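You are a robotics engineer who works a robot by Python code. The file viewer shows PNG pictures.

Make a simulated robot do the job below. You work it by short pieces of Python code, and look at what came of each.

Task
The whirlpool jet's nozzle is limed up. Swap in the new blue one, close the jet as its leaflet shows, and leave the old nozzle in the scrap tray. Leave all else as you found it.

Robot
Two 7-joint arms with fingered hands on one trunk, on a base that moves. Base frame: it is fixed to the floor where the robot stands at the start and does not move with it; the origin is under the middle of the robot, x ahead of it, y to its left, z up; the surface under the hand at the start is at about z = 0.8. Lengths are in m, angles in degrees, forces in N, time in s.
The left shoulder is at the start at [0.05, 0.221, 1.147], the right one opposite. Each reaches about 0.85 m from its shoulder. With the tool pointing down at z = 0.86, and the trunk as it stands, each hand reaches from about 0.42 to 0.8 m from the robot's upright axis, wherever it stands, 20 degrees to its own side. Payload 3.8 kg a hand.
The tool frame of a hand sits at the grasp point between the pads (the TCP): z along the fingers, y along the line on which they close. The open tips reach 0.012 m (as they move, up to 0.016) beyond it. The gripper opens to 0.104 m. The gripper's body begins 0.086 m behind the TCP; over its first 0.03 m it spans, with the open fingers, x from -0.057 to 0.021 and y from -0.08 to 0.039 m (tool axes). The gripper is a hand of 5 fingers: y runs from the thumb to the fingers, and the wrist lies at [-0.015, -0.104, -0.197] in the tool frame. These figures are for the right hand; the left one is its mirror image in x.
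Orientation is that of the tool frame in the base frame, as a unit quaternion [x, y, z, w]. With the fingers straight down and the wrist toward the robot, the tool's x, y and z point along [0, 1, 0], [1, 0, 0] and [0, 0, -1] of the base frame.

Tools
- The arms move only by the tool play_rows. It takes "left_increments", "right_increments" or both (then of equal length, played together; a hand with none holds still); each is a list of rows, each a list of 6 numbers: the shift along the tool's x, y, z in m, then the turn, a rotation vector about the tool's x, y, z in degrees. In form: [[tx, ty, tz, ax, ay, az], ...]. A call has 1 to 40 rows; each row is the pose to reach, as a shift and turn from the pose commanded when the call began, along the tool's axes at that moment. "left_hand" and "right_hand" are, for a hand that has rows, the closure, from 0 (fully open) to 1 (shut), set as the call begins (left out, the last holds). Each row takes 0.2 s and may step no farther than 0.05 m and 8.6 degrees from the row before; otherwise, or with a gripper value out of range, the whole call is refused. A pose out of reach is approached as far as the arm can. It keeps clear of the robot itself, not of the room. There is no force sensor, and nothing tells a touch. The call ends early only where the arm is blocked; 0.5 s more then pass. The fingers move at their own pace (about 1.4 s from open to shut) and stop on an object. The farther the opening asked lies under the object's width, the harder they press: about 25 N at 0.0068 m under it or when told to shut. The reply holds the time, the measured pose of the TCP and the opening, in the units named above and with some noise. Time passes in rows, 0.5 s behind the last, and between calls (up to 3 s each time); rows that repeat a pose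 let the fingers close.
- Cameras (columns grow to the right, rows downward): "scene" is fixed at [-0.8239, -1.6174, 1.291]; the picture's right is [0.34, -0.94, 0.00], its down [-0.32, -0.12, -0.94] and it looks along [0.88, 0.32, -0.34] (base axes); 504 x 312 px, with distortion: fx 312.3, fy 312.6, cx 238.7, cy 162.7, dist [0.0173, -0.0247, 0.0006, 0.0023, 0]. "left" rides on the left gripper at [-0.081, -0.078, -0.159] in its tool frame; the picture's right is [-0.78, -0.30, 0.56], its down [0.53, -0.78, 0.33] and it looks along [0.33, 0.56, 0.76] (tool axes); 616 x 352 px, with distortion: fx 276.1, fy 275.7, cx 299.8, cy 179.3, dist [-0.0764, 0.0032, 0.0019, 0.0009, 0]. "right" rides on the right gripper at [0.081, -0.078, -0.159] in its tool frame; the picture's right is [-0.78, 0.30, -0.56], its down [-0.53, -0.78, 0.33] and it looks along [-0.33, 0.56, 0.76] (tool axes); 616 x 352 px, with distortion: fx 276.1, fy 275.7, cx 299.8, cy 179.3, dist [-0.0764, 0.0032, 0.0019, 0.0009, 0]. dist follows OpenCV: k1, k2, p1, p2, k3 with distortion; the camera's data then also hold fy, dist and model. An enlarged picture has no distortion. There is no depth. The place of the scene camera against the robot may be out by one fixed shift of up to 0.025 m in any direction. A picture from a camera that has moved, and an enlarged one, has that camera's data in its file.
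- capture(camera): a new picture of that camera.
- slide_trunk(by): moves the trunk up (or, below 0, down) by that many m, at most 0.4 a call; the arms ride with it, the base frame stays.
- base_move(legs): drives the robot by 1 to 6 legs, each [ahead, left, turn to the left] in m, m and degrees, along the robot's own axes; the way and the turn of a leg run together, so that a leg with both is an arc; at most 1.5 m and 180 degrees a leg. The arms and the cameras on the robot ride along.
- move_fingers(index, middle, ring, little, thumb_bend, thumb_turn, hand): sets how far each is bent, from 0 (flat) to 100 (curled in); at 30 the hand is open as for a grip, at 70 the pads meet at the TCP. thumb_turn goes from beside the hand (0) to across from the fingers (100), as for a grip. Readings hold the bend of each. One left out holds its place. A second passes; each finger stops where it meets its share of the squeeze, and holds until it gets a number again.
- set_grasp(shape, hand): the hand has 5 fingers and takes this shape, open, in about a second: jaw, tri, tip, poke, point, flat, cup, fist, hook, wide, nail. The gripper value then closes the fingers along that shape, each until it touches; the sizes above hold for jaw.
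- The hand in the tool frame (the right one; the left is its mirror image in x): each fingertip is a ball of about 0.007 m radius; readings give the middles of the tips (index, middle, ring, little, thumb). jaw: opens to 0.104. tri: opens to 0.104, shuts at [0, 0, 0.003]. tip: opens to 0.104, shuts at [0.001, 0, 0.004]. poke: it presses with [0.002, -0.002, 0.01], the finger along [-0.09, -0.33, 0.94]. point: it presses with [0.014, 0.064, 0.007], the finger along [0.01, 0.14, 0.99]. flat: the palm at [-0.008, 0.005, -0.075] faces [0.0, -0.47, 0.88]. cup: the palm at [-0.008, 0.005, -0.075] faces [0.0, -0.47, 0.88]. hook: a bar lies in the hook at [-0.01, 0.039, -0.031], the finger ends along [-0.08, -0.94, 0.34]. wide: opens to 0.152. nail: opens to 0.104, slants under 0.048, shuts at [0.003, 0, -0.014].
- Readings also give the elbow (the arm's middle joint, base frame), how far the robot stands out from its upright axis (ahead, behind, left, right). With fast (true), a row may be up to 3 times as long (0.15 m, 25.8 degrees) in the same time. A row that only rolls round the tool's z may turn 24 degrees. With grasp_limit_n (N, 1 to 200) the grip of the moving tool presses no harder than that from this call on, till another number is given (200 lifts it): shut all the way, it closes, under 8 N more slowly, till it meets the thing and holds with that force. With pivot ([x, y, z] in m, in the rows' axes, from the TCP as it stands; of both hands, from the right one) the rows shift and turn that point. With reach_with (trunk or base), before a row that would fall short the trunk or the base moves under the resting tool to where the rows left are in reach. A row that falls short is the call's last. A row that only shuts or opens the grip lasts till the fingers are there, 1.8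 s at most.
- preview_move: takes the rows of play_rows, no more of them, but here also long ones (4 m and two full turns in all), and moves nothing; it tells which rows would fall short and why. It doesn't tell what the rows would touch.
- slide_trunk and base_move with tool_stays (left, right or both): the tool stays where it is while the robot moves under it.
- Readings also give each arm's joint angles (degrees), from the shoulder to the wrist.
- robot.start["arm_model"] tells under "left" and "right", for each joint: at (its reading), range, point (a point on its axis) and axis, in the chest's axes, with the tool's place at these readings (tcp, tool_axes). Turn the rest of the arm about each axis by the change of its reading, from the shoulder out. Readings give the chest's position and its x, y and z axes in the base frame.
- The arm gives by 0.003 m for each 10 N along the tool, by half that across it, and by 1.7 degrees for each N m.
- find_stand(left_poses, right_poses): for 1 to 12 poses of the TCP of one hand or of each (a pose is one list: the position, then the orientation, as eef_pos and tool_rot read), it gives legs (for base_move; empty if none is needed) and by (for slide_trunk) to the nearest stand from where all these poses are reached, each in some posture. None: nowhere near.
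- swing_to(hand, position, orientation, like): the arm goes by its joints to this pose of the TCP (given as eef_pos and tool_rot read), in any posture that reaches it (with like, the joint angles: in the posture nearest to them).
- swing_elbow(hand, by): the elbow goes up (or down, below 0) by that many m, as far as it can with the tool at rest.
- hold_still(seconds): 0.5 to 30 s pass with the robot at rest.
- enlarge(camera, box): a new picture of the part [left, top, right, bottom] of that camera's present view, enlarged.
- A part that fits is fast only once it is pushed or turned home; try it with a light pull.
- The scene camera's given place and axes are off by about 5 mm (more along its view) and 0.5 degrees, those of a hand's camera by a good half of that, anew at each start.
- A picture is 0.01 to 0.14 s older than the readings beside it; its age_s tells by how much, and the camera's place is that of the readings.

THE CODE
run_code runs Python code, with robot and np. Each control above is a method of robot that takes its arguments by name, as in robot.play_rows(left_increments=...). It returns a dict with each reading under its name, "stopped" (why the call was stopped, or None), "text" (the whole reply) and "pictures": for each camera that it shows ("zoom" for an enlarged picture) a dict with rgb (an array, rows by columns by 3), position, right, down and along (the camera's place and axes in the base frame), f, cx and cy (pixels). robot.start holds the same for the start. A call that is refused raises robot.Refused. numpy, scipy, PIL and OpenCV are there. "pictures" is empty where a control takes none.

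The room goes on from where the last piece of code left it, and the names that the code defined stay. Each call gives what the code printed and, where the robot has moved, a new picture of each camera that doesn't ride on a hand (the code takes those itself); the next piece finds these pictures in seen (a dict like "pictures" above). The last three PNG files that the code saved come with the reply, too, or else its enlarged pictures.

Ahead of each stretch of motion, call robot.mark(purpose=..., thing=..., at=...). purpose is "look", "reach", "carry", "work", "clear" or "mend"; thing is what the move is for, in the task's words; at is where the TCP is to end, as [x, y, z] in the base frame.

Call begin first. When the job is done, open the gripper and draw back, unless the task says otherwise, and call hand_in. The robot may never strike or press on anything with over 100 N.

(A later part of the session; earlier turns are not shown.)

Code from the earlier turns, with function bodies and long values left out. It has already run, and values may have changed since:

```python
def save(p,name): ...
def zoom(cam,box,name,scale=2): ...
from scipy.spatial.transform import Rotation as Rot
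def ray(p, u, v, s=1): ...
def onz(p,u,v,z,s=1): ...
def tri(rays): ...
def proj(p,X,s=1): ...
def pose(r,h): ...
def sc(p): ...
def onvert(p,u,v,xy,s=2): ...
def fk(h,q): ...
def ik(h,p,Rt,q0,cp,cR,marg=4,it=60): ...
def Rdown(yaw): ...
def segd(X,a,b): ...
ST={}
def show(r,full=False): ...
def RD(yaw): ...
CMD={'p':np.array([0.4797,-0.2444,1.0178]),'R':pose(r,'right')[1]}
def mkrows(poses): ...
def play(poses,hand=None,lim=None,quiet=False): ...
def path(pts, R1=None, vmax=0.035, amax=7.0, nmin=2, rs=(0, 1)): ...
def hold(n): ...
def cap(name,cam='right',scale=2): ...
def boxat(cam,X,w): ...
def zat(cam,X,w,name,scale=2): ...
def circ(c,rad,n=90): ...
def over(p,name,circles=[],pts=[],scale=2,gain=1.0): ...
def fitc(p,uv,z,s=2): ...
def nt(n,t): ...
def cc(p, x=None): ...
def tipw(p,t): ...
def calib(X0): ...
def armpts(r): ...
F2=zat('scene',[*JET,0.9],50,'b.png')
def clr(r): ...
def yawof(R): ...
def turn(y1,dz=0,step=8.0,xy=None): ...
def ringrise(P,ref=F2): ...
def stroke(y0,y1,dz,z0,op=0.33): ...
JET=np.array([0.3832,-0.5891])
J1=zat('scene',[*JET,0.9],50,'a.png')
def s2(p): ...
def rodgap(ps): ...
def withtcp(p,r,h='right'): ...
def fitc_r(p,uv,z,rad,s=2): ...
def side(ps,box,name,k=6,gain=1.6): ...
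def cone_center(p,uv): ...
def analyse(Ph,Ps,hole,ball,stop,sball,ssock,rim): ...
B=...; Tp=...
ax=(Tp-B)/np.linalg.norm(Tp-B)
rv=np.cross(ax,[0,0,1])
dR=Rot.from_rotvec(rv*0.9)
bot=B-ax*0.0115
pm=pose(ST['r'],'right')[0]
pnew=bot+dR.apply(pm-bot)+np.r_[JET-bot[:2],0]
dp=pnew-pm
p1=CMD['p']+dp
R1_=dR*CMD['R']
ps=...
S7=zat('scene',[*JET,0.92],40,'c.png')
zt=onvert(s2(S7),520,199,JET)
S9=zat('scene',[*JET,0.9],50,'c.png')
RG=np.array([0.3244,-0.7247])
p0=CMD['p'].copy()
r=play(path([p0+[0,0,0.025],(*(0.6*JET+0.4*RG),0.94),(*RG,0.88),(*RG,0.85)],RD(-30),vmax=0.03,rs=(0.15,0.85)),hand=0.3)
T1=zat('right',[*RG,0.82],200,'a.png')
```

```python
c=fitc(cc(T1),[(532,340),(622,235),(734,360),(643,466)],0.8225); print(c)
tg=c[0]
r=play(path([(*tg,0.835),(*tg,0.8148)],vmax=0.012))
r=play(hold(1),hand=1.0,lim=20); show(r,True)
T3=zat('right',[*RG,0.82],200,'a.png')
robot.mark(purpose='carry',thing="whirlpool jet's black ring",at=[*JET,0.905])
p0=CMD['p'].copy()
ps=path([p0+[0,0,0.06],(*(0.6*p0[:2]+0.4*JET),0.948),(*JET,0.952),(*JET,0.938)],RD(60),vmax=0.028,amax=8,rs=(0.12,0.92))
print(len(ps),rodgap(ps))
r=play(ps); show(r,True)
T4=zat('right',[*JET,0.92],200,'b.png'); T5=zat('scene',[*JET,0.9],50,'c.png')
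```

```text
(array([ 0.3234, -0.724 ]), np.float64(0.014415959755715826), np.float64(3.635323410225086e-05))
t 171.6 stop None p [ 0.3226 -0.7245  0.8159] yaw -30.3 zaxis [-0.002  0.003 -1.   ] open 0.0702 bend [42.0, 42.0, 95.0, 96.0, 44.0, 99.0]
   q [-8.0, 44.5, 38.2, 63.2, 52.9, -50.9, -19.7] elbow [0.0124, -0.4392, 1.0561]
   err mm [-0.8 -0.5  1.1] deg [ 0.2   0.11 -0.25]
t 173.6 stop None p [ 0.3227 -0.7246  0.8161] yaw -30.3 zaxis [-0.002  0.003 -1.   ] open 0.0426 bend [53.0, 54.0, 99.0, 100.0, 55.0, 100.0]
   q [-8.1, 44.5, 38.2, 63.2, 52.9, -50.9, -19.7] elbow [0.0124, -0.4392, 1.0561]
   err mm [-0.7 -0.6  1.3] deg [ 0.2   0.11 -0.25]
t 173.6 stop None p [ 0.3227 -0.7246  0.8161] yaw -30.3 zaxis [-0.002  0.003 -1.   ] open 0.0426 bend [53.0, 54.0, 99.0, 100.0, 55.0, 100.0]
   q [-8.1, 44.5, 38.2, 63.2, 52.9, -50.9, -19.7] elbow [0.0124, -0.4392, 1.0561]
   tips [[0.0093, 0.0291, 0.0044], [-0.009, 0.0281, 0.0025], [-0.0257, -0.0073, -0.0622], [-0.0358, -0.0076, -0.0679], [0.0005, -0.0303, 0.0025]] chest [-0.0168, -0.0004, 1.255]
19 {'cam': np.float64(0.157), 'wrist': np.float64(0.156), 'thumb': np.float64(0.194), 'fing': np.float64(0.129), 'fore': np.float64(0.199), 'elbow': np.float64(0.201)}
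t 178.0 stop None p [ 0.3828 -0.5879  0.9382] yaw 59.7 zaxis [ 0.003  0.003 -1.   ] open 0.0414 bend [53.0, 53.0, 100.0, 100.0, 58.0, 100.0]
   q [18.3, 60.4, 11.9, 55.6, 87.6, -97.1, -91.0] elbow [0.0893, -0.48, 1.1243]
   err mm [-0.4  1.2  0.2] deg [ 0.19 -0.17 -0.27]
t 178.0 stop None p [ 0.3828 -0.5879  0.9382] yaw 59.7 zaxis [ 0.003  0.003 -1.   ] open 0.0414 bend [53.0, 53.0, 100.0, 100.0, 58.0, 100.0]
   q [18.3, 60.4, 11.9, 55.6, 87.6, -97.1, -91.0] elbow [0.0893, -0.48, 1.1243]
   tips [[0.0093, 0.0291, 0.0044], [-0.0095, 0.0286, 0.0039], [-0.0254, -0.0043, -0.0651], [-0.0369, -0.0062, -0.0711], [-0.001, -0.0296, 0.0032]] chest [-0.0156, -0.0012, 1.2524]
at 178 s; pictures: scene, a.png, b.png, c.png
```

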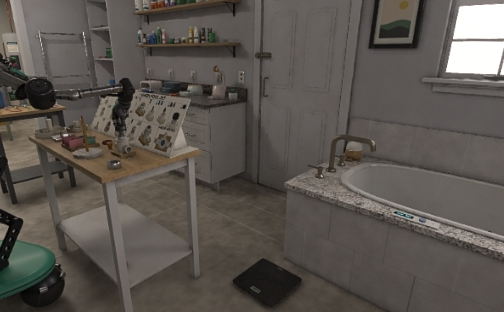

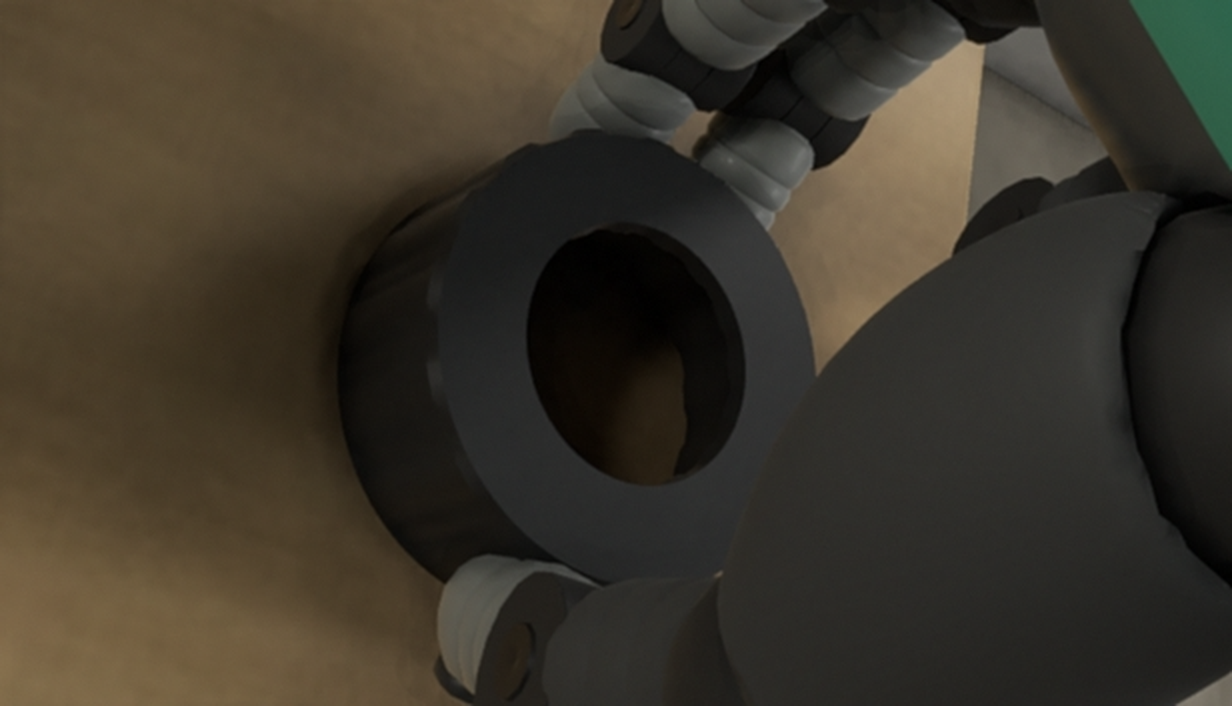

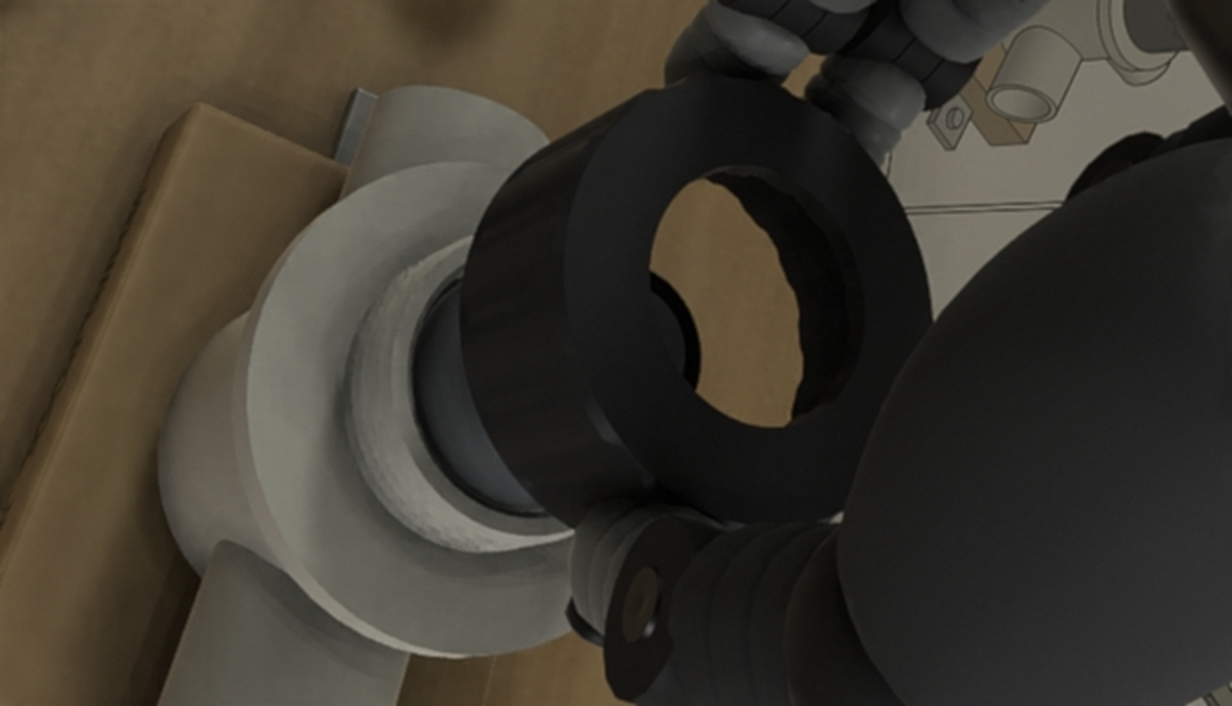

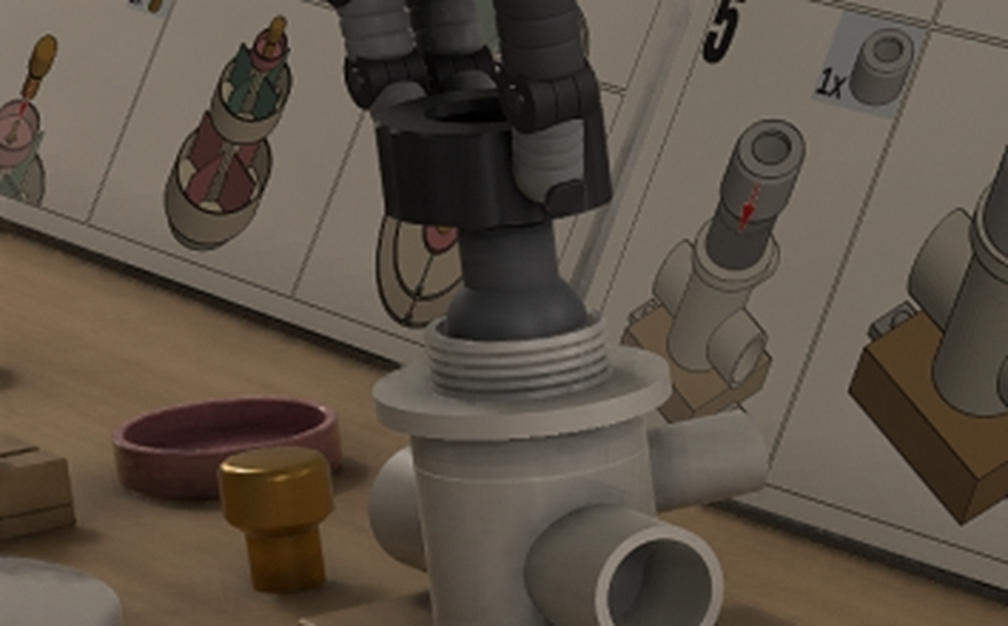

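```python
c=cc(T4)
rim=fitc_r(c,[(414,370),(430,312),(455,282),(430,450),(470,495),(540,515)],0.892,0.0173); print('rim',rim)
print('flange',fitc(c,[(247,400),(270,290),(340,205),(450,162),(275,530),(350,615),(460,655),(560,635)],0.879))
pt=onvert(s2(T5),487,112,JET); pb=onvert(s2(T5),498,203,JET); print(pt,pb)
print('top hole',fitc(c,[(650,275),(738,166),(863,315),(778,427),(675,195),(690,385)],pt[2]))
print('bottom',fitc(c,[(461,320),(475,235),(510,180),(475,410),(515,480),(570,525)],pt[2]-0.0233))
print('on table: top',fitc(cc(T3),[(527,335),(620,222),(745,368),(655,485)],0.8225),'bottom',fitc(cc(T3),[(338,370),(352,290),(390,235),(352,455),(390,530),(443,580)],0.7992))
```

```text
rim (array([ 0.3846, -0.5894]), np.float64(0.0002088119943550494))
flange (array([ 0.3836, -0.5892]), np.float64(0.033663971855094454), np.float64(0.0002923989918377501))
[ 0.3828 -0.5887  0.945 ] [ 0.3827 -0.5885  0.9227]
top hole (array([ 0.3849, -0.5883]), np.float64(0.014397408391244204), np.float64(0.0001522808623055493))
bottom (array([ 0.3849, -0.5883]), np.float64(0.025171801930451106), np.float64(0.0002251270013422374))
on table: top (array([ 0.3234, -0.7238]), np.float64(0.014441484918455198), np.float64(1.623180259438528e-07)) bottom (array([ 0.3237, -0.724 ]), np.float64(0.025388345329340305), np.float64(0.0002359938906630818))
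at 178 s; pictures: none, as the robot has not moved
```

```python
AX=CMD['p'][:2]+[-0.0004,-0.001]
r=play(path([(*AX,0.925),(*AX,0.9045)],vmax=0.007)); show(r,True)
T6=zat('right',[*JET,0.9],200,'b.png'); T7=zat('scene',[*JET,0.9],50,'c.png'); print(ringrise(T7))
```

```text
t 179.7 stop None p [ 0.3842 -0.589   0.9055] yaw 59.7 zaxis [ 0.003  0.003 -1.   ] open 0.0416 bend [53.0, 53.0, 100.0, 100.0, 57.0, 100.0]
   q [19.4, 58.2, 9.9, 51.1, 86.0, -94.7, -95.2] elbow [0.0919, -0.4716, 1.1149]
   err mm [1.4 1.1 1. ] deg [ 0.19 -0.17 -0.27]
t 179.7 stop None p [ 0.3842 -0.589   0.9055] yaw 59.7 zaxis [ 0.003  0.003 -1.   ] open 0.0416 bend [53.0, 53.0, 100.0, 100.0, 57.0, 100.0]
   q [19.4, 58.2, 9.9, 51.1, 86.0, -94.7, -95.2] elbow [0.0919, -0.4716, 1.1149]
   tips [[0.0093, 0.0291, 0.0044], [-0.0095, 0.0286, 0.0039], [-0.0254, -0.0043, -0.0651], [-0.0369, -0.0062, -0.0711], [-0.0003, -0.03, 0.0026]] chest [-0.016, 0.0004, 1.2538]
7.95
at 180 s; pictures: scene, b.png, c.png
```

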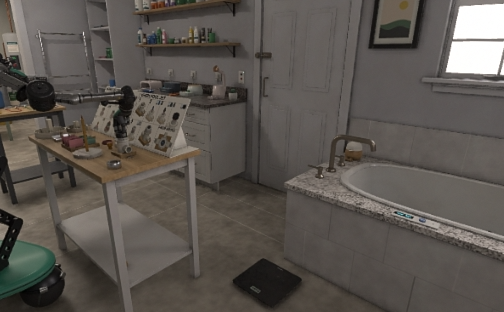

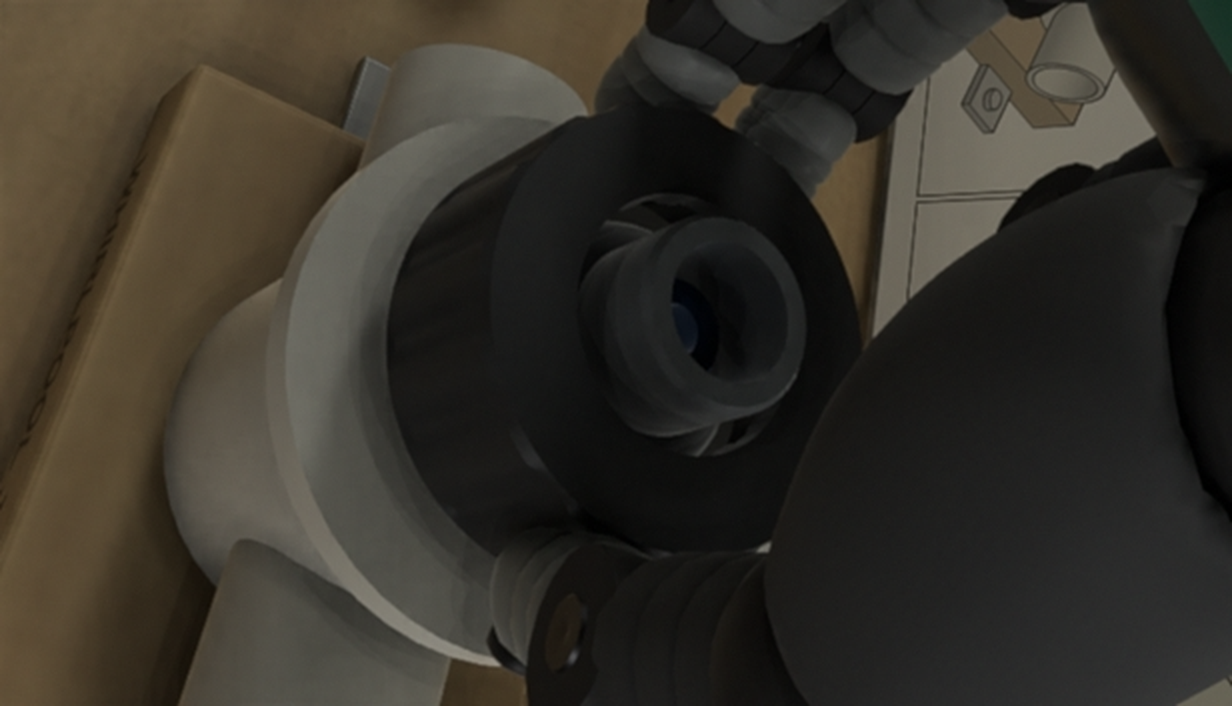

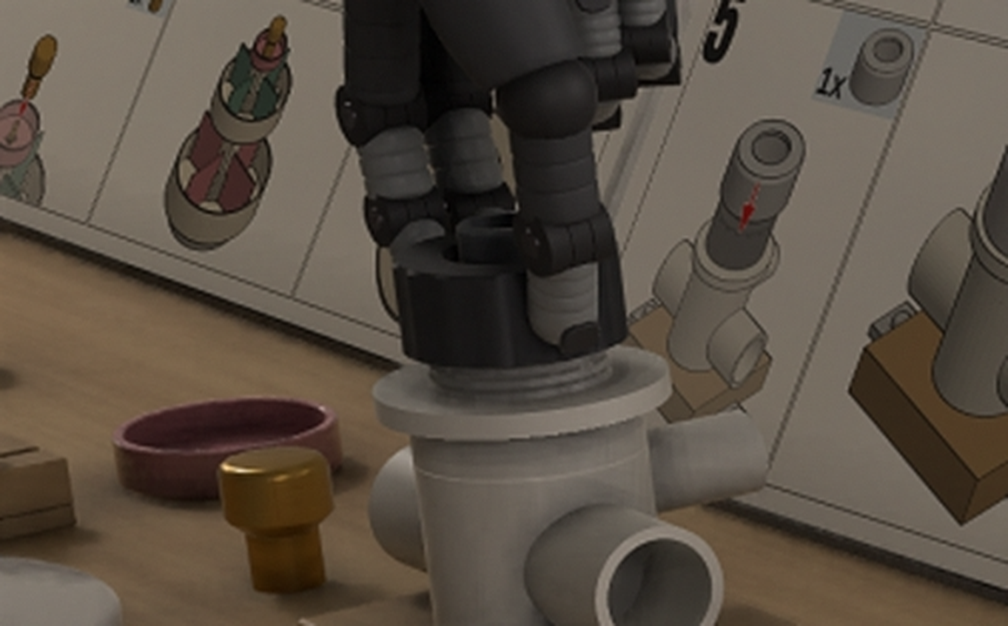

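```python
robot.mark(purpose='work',thing="whirlpool jet's black ring",at=[*JET,0.896])
p0=CMD['p'].copy()
ps=turn(-120,-0.0018,step=8.3,xy=JET+[0.0002,0.0002])
ps=[(p+[0,0,-0.0012*min(1,(i+1)/2)],R) for i,(p,R) in enumerate(ps)]
r=play(ps,lim=200); show(r,True); print(clr(r))
U1=zat('right',[*JET,0.9],200,'b.png'); U2=zat('scene',[*JET,0.9],50,'c.png'); print(ringrise(U2))
```

```text
t 184.8 stop None p [ 0.3839 -0.588   0.9039] yaw -120.4 zaxis [ 0.001 -0.004 -1.   ] open 0.0385 bend [53.0, 54.0, 100.0, 100.0, 58.0, 100.0]
   q [19.6, 31.5, 15.4, 82.7, -14.1, -111.5, 89.0] elbow [0.1227, -0.3788, 1.0266]
   err mm [0.5 0.9 2.4] deg [-0.25 -0.05 -0.38]
t 184.8 stop None p [ 0.3839 -0.588   0.9039] yaw -120.4 zaxis [ 0.001 -0.004 -1.   ] open 0.0385 bend [53.0, 54.0, 100.0, 100.0, 58.0, 100.0]
   q [19.6, 31.5, 15.4, 82.7, -14.1, -111.5, 89.0] elbow [0.1227, -0.3788, 1.0266]
   tips [[0.0085, 0.0287, 0.0044], [-0.0092, 0.0284, 0.004], [-0.0254, -0.0043, -0.0651], [-0.0369, -0.0062, -0.0711], [-0.0015, -0.0301, 0.0028]] chest [-0.0157, 0.0003, 1.2543]
0.079
6.45
at 185 s; pictures: scene, b.png, c.png
```

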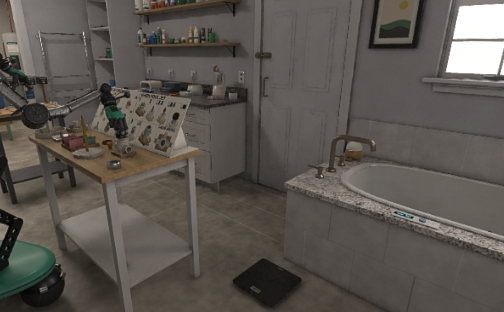

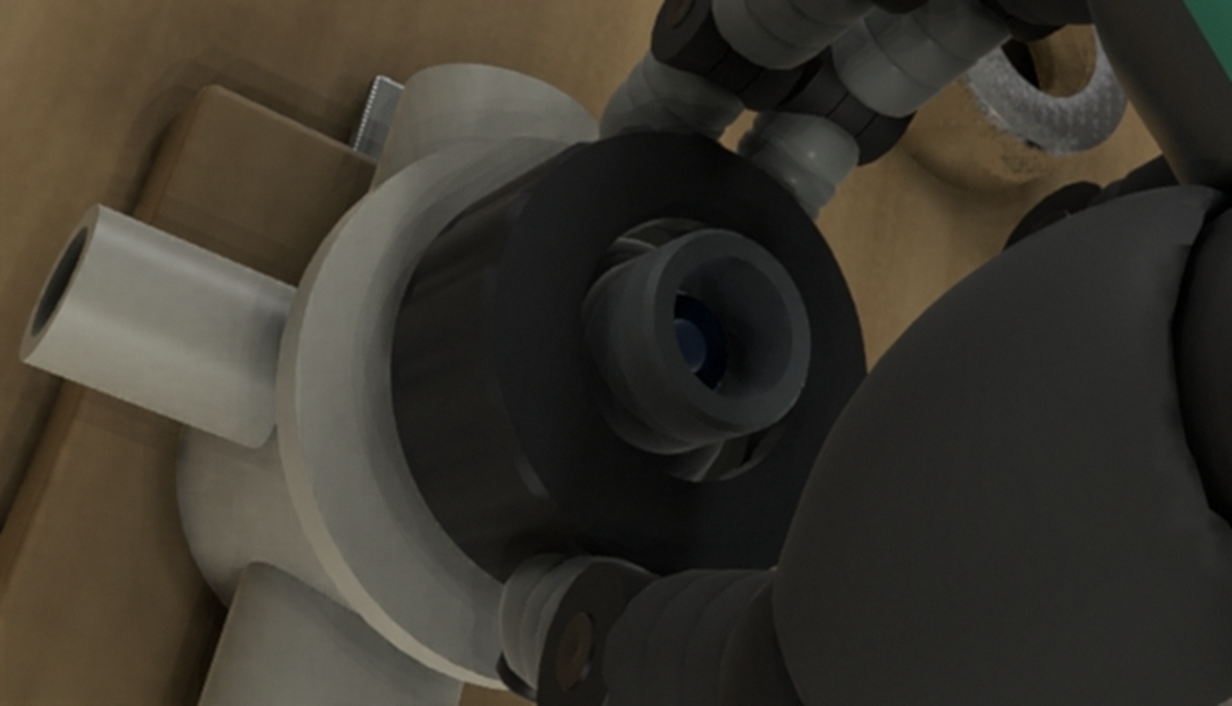

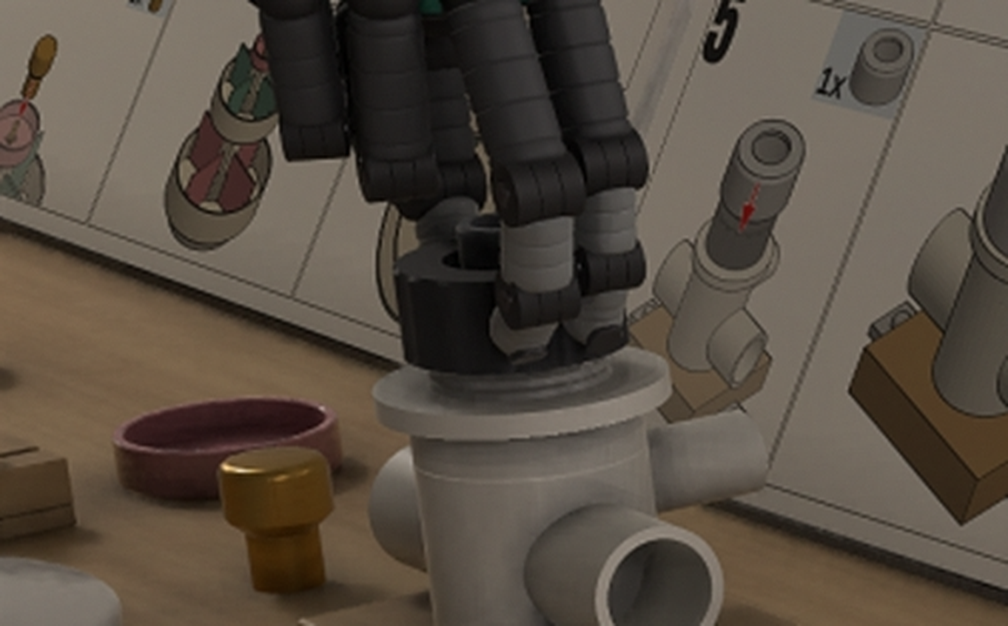

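```python
def back(z0,y0=60):
    play(hold(1),hand=0.33,quiet=True)
    play(turn(y0,dz=z0-CMD['p'][2],step=20,xy=JET+[-0.001,-0.0007]),quiet=True)
    r=play(hold(1),hand=1.0,quiet=True); print('grip',r['right_opening'],pose(r,'right')[0])
rise=6.45
for k in range(3):
    back(0.8955+rise/1000)
    r=play(turn(-120,-0.002,step=8.3,xy=JET+[0.0002,0.0002])); print('rod',clr(r))
    U=zat('scene',[*JET,0.9],50,'c.png'); new=ringrise(U); print('rise',new)
    ok=1.0<rise-new<2.0 and r['stopped'] is None; rise=new
    if not ok: break
U3=zat('right',[*JET,0.9],200,'b.png')
```

```text
grip 0.0404 [ 0.3833 -0.5894  0.9028]
t 196.4 stop None p [ 0.3833 -0.5879  0.9023] yaw -120.4 zaxis [ 0. -0. -1.] open 0.0387 bend [53.0, 54.0, 100.0, 100.0, 55.0, 100.0]
   q [18.5, 35.1, 12.1, 82.6, -8.6, -112.0, 92.4] elbow [0.1172, -0.3952, 1.0329]
   err mm [-0.1  1.   2.4] deg [ 0.    0.   -0.38]
rod 0.083
rise 5.0
grip 0.0416 [ 0.3827 -0.5905  0.9009]
t 207.7 stop None p [ 0.3838 -0.5884  0.8995] yaw -120.0 zaxis [ 0.002 -0.001 -1.   ] open 0.0384 bend [54.0, 54.0, 100.0, 100.0, 55.0, 100.0]
   q [17.2, 38.7, 8.9, 82.5, -2.8, -111.8, 96.0] elbow [0.1104, -0.4068, 1.0435]
   err mm [0.4 0.5 1. ] deg [-0.03 -0.11 -0.02]
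rod 0.088
rise 3.47
grip 0.04 [ 0.3831 -0.5887  0.8984]
t 219.5 stop None p [ 0.3842 -0.5891  0.8983] yaw -120.1 zaxis [-0.001 -0.004 -1.   ] open 0.038 bend [54.0, 54.0, 100.0, 100.0, 55.0, 100.0]
   q [16.6, 44.3, 3.1, 82.1, 5.5, -111.7, 101.8] elbow [0.1034, -0.4239, 1.0586]
   err mm [ 0.8 -0.2  1.3] deg [-0.22  0.06 -0.13]
rod 0.096
rise 1.82
at 219 s; pictures: scene, c.png, b.png
```

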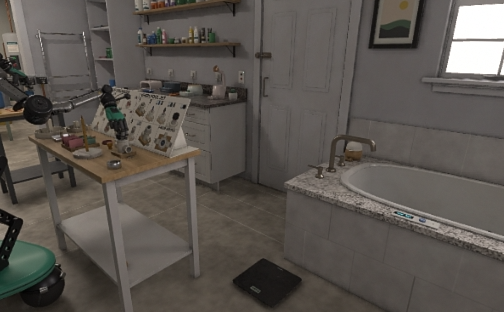

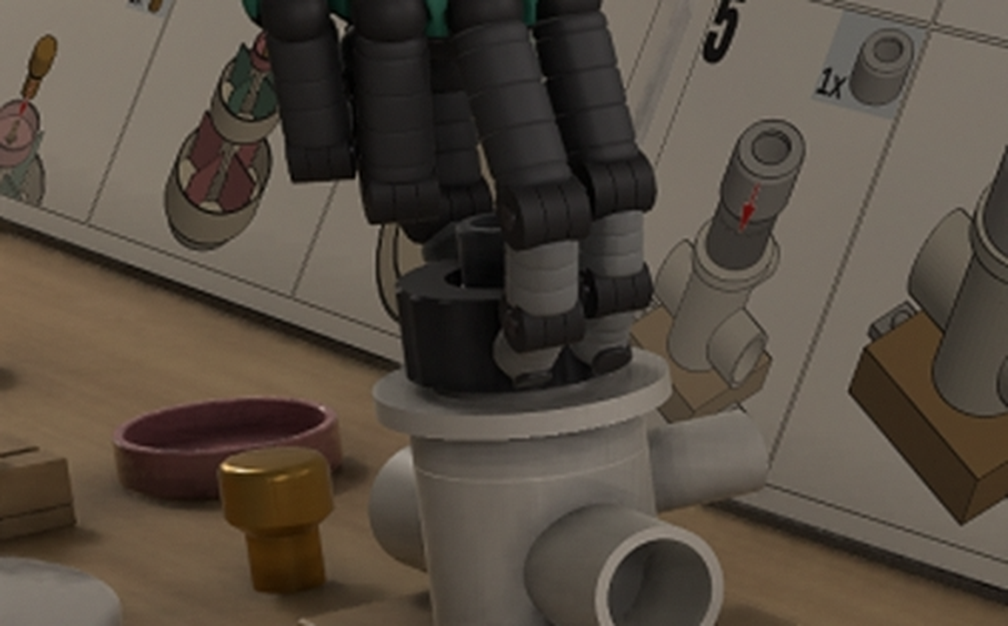

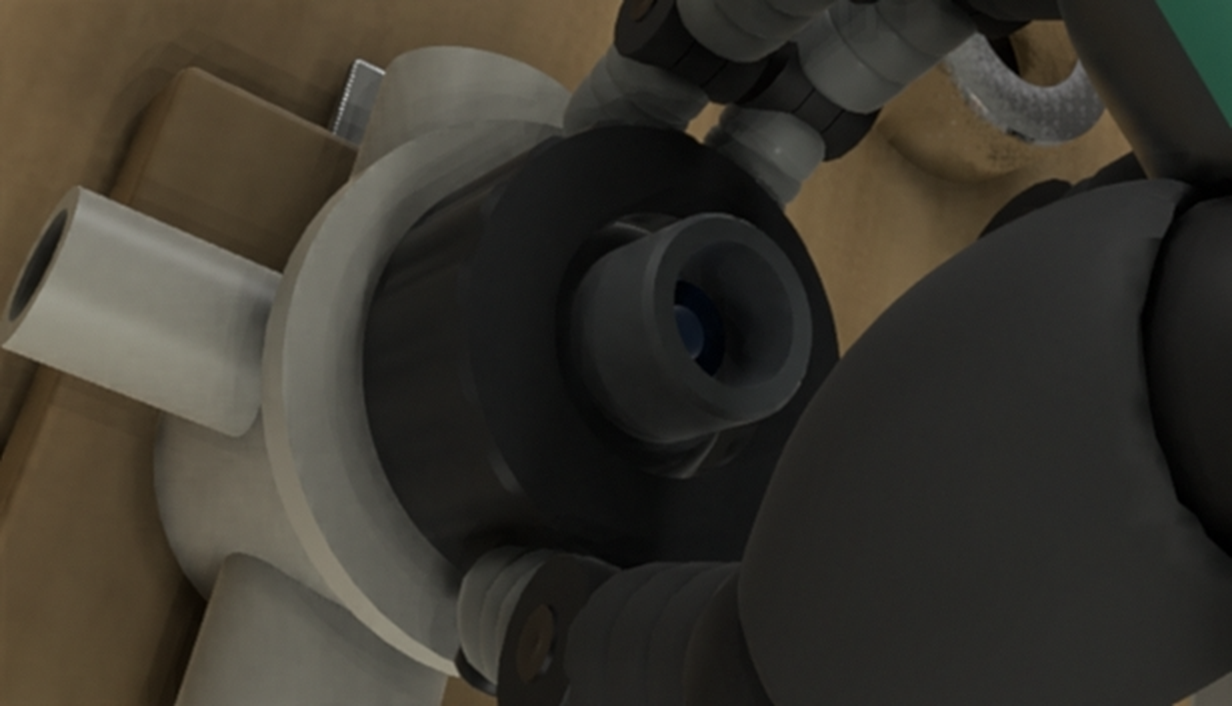

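```python
back(0.8972,y0=75)
U4=zat('right',[*JET,0.9],200,'u4.png')
r=play(turn(-95,-0.0015,step=8.3,xy=JET+[0.0002,0.0002])); show(r,True)
U5=zat('scene',[*JET,0.9],50,'c.png'); print('rise',ringrise(U5))
U6=zat('right',[*JET,0.9],200,'b.png'); over(U6,'b.png',gain=2.5); over(U4,'a.png',gain=2.5)
```

```text
grip 0.0408 [ 0.3822 -0.5886  0.8967]
t 231.2 stop None p [ 0.3858 -0.5882  0.8966] yaw -94.6 zaxis [ 0.004 -0.002 -1.   ] open 0.0387 bend [54.0, 53.0, 100.0, 100.0, 58.0, 100.0]
   q [2.5, 70.4, -9.5, 94.1, 33.3, -90.5, 104.3] elbow [0.0546, -0.4951, 1.1504]
   err mm [2.4 0.7 0.9] deg [-0.12 -0.22  0.41]
t 231.2 stop None p [ 0.3858 -0.5882  0.8966] yaw -94.6 zaxis [ 0.004 -0.002 -1.   ] open 0.0387 bend [54.0, 53.0, 100.0, 100.0, 58.0, 100.0]
   q [2.5, 70.4, -9.5, 94.1, 33.3, -90.5, 104.3] elbow [0.0546, -0.4951, 1.1504]
   tips [[0.0103, 0.0277, 0.0038], [-0.008, 0.0306, 0.004], [-0.0246, -0.0053, -0.0663], [-0.0369, -0.0048, -0.0701], [-0.0022, -0.0297, 0.0037]] chest [-0.0148, 0.0005, 1.2523]
rise 0.05
at 231 s; pictures: scene, c.png, b.png, a.png
```

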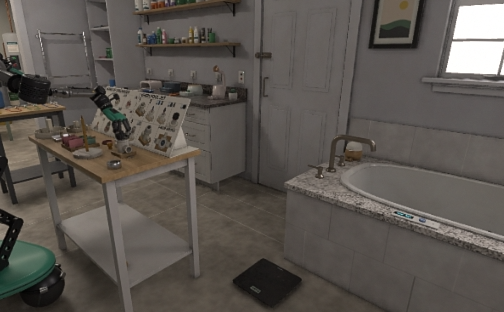

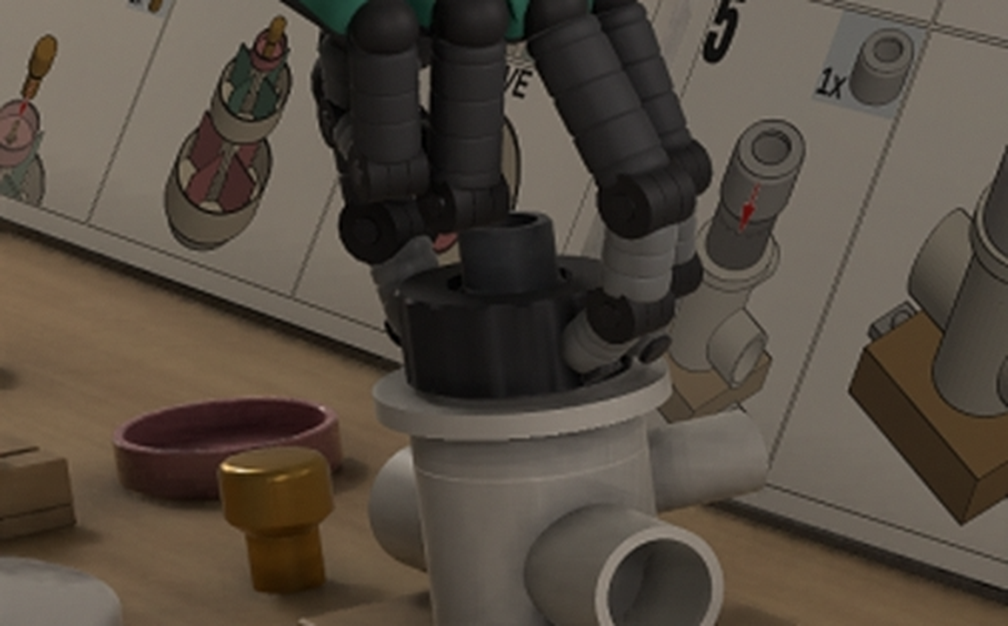

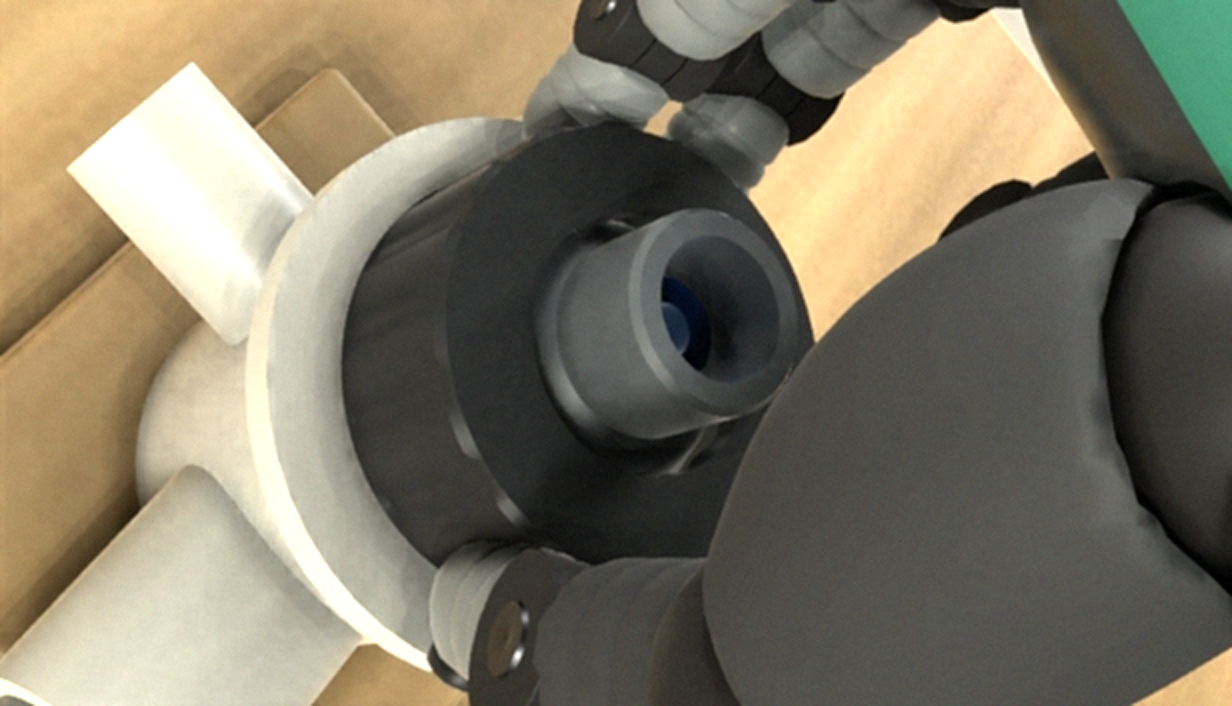

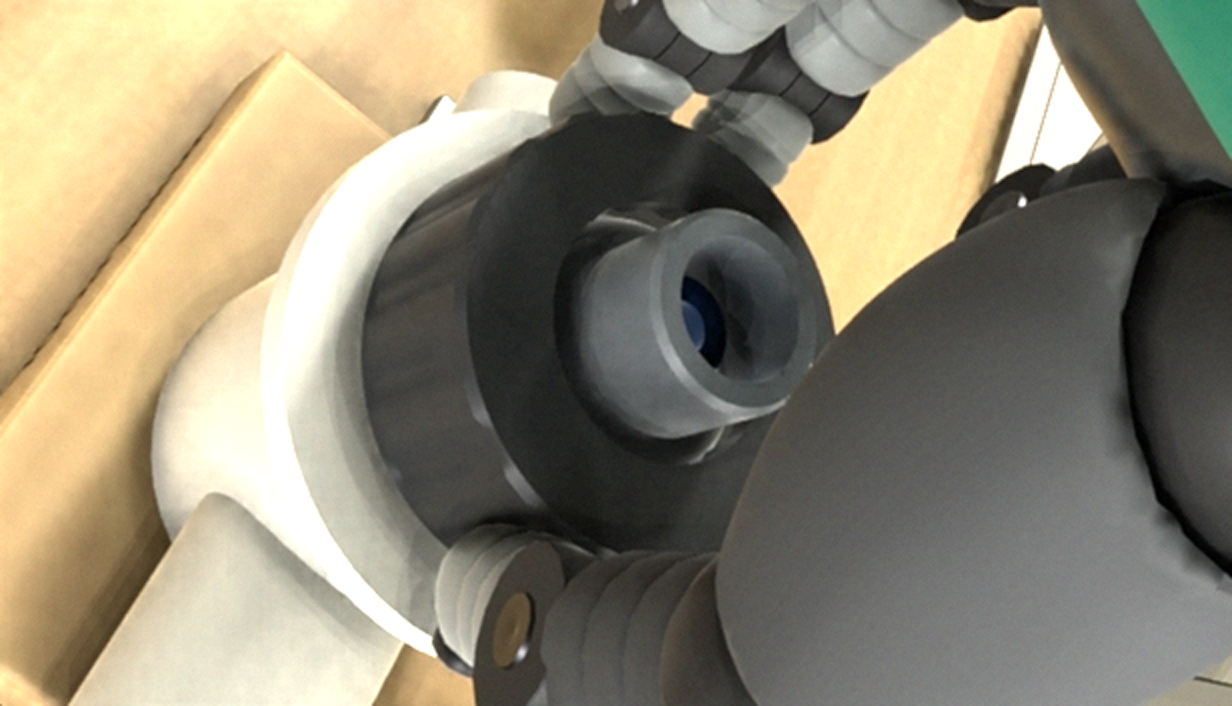

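```python
r=play(turn(-110,0,step=4)); show(r,True)
U7=zat('scene',[*JET,0.9],50,'c.png'); print('rise',ringrise(U7))
U8=zat('right',[*JET,0.9],200,'b.png'); over(U8,'b.png',gain=2.5)
side([F2,U5,U7],[185,100,265,215],'a.png',k=5,gain=2.2)
```

```text
t 232.7 stop None p [ 0.3859 -0.5896  0.896 ] yaw -109.6 zaxis [ 0.004 -0.003 -1.   ] open 0.0383 bend [54.0, 53.0, 100.0, 100.0, 58.0, 100.0]
   q [13.2, 63.3, -13.3, 87.5, 29.2, -101.4, 110.6] elbow [0.074, -0.4787, 1.1241]
   err mm [ 2.5 -0.7  0.3] deg [-0.15 -0.21  0.42]
t 232.7 stop None p [ 0.3859 -0.5896  0.896 ] yaw -109.6 zaxis [ 0.004 -0.003 -1.   ] open 0.0383 bend [54.0, 53.0, 100.0, 100.0, 58.0, 100.0]
   q [13.2, 63.3, -13.3, 87.5, 29.2, -101.4, 110.6] elbow [0.074, -0.4787, 1.1241]
   tips [[0.0103, 0.0277, 0.0038], [-0.0088, 0.0282, 0.0039], [-0.0246, -0.0053, -0.0663], [-0.0369, -0.0048, -0.0701], [-0.0003, -0.03, 0.0028]] chest [-0.0151, 0.0004, 1.2523]
rise 0.08
at 233 s; pictures: scene, c.png, b.png, a.png
```

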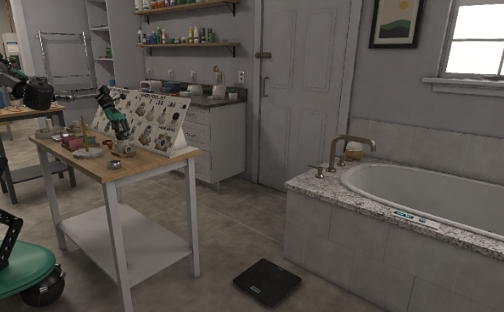

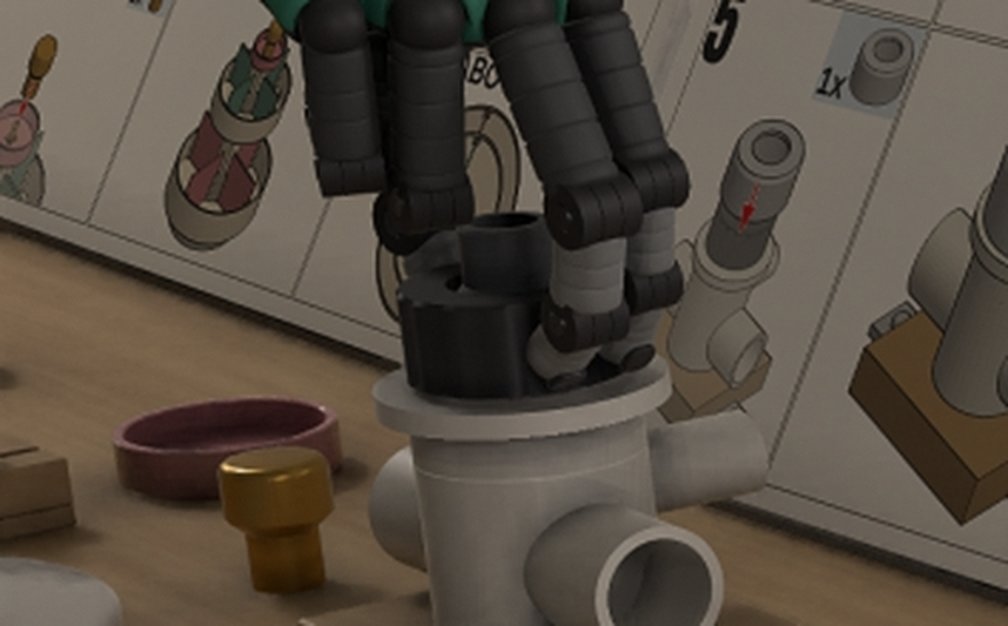

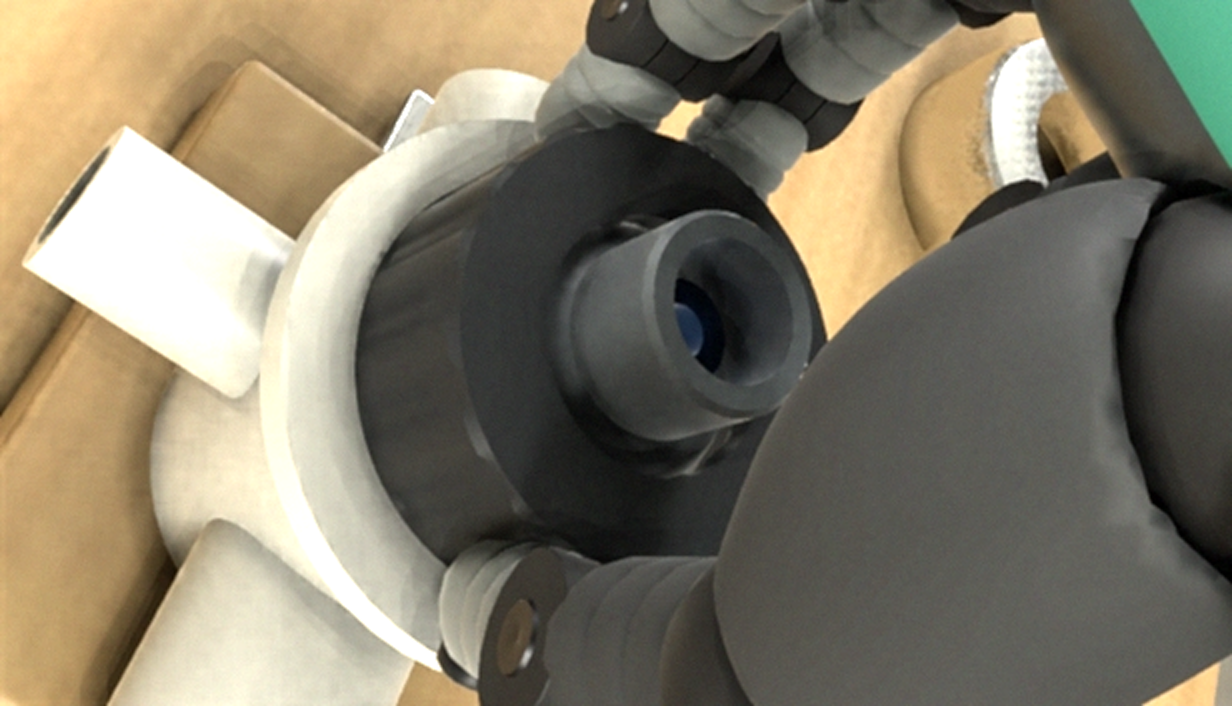

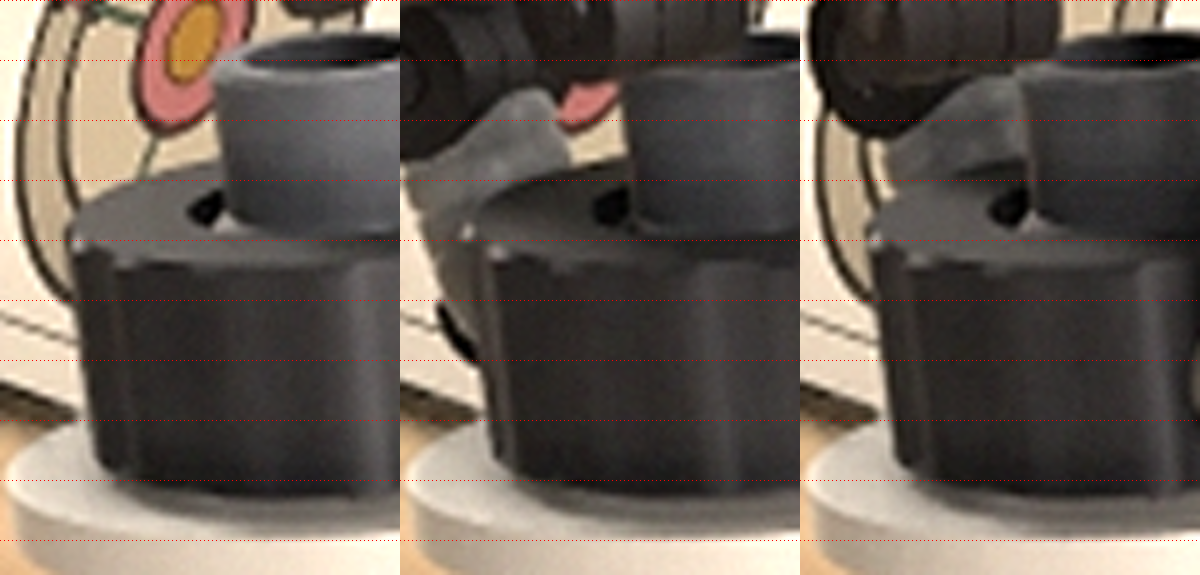

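```python
r=play(turn(-130,0,step=4.5)); show(r,True); print(clr(r))
U9=zat('scene',[*JET,0.9],50,'c.png'); print('rise',ringrise(U9))
U10=zat('right',[*JET,0.9],200,'b.png'); over(U10,'b.png',gain=2.5)
side([F2,U7,U9],[185,100,265,215],'a.png',k=5,gain=2.2)
```

```text
t 234.5 stop None p [ 0.3856 -0.5899  0.8949] yaw -128.8 zaxis [ 0.004 -0.008 -1.   ] open 0.0373 bend [55.0, 53.0, 100.0, 100.0, 58.0, 100.0]
   q [24.2, 56.2, -16.4, 76.7, 26.1, -111.3, 120.4] elbow [0.1113, -0.4569, 1.1044]
   err mm [ 2.2 -1.  -0.8] deg [-0.44 -0.21  1.21]
t 234.5 stop None p [ 0.3856 -0.5899  0.8949] yaw -128.8 zaxis [ 0.004 -0.008 -1.   ] open 0.0373 bend [55.0, 53.0, 100.0, 100.0, 58.0, 100.0]
   q [24.2, 56.2, -16.4, 76.7, 26.1, -111.3, 120.4] elbow [0.1113, -0.4569, 1.1044]
   tips [[0.0107, 0.0271, 0.0044], [-0.0088, 0.0295, 0.004], [-0.0246, -0.0053, -0.0663], [-0.0369, -0.0048, -0.0701], [-0.0057, -0.0295, 0.0018]] chest [-0.0165, -0.0015, 1.2536]
0.116
rise 0.1
at 235 s; pictures: scene, c.png, b.png, a.png
```

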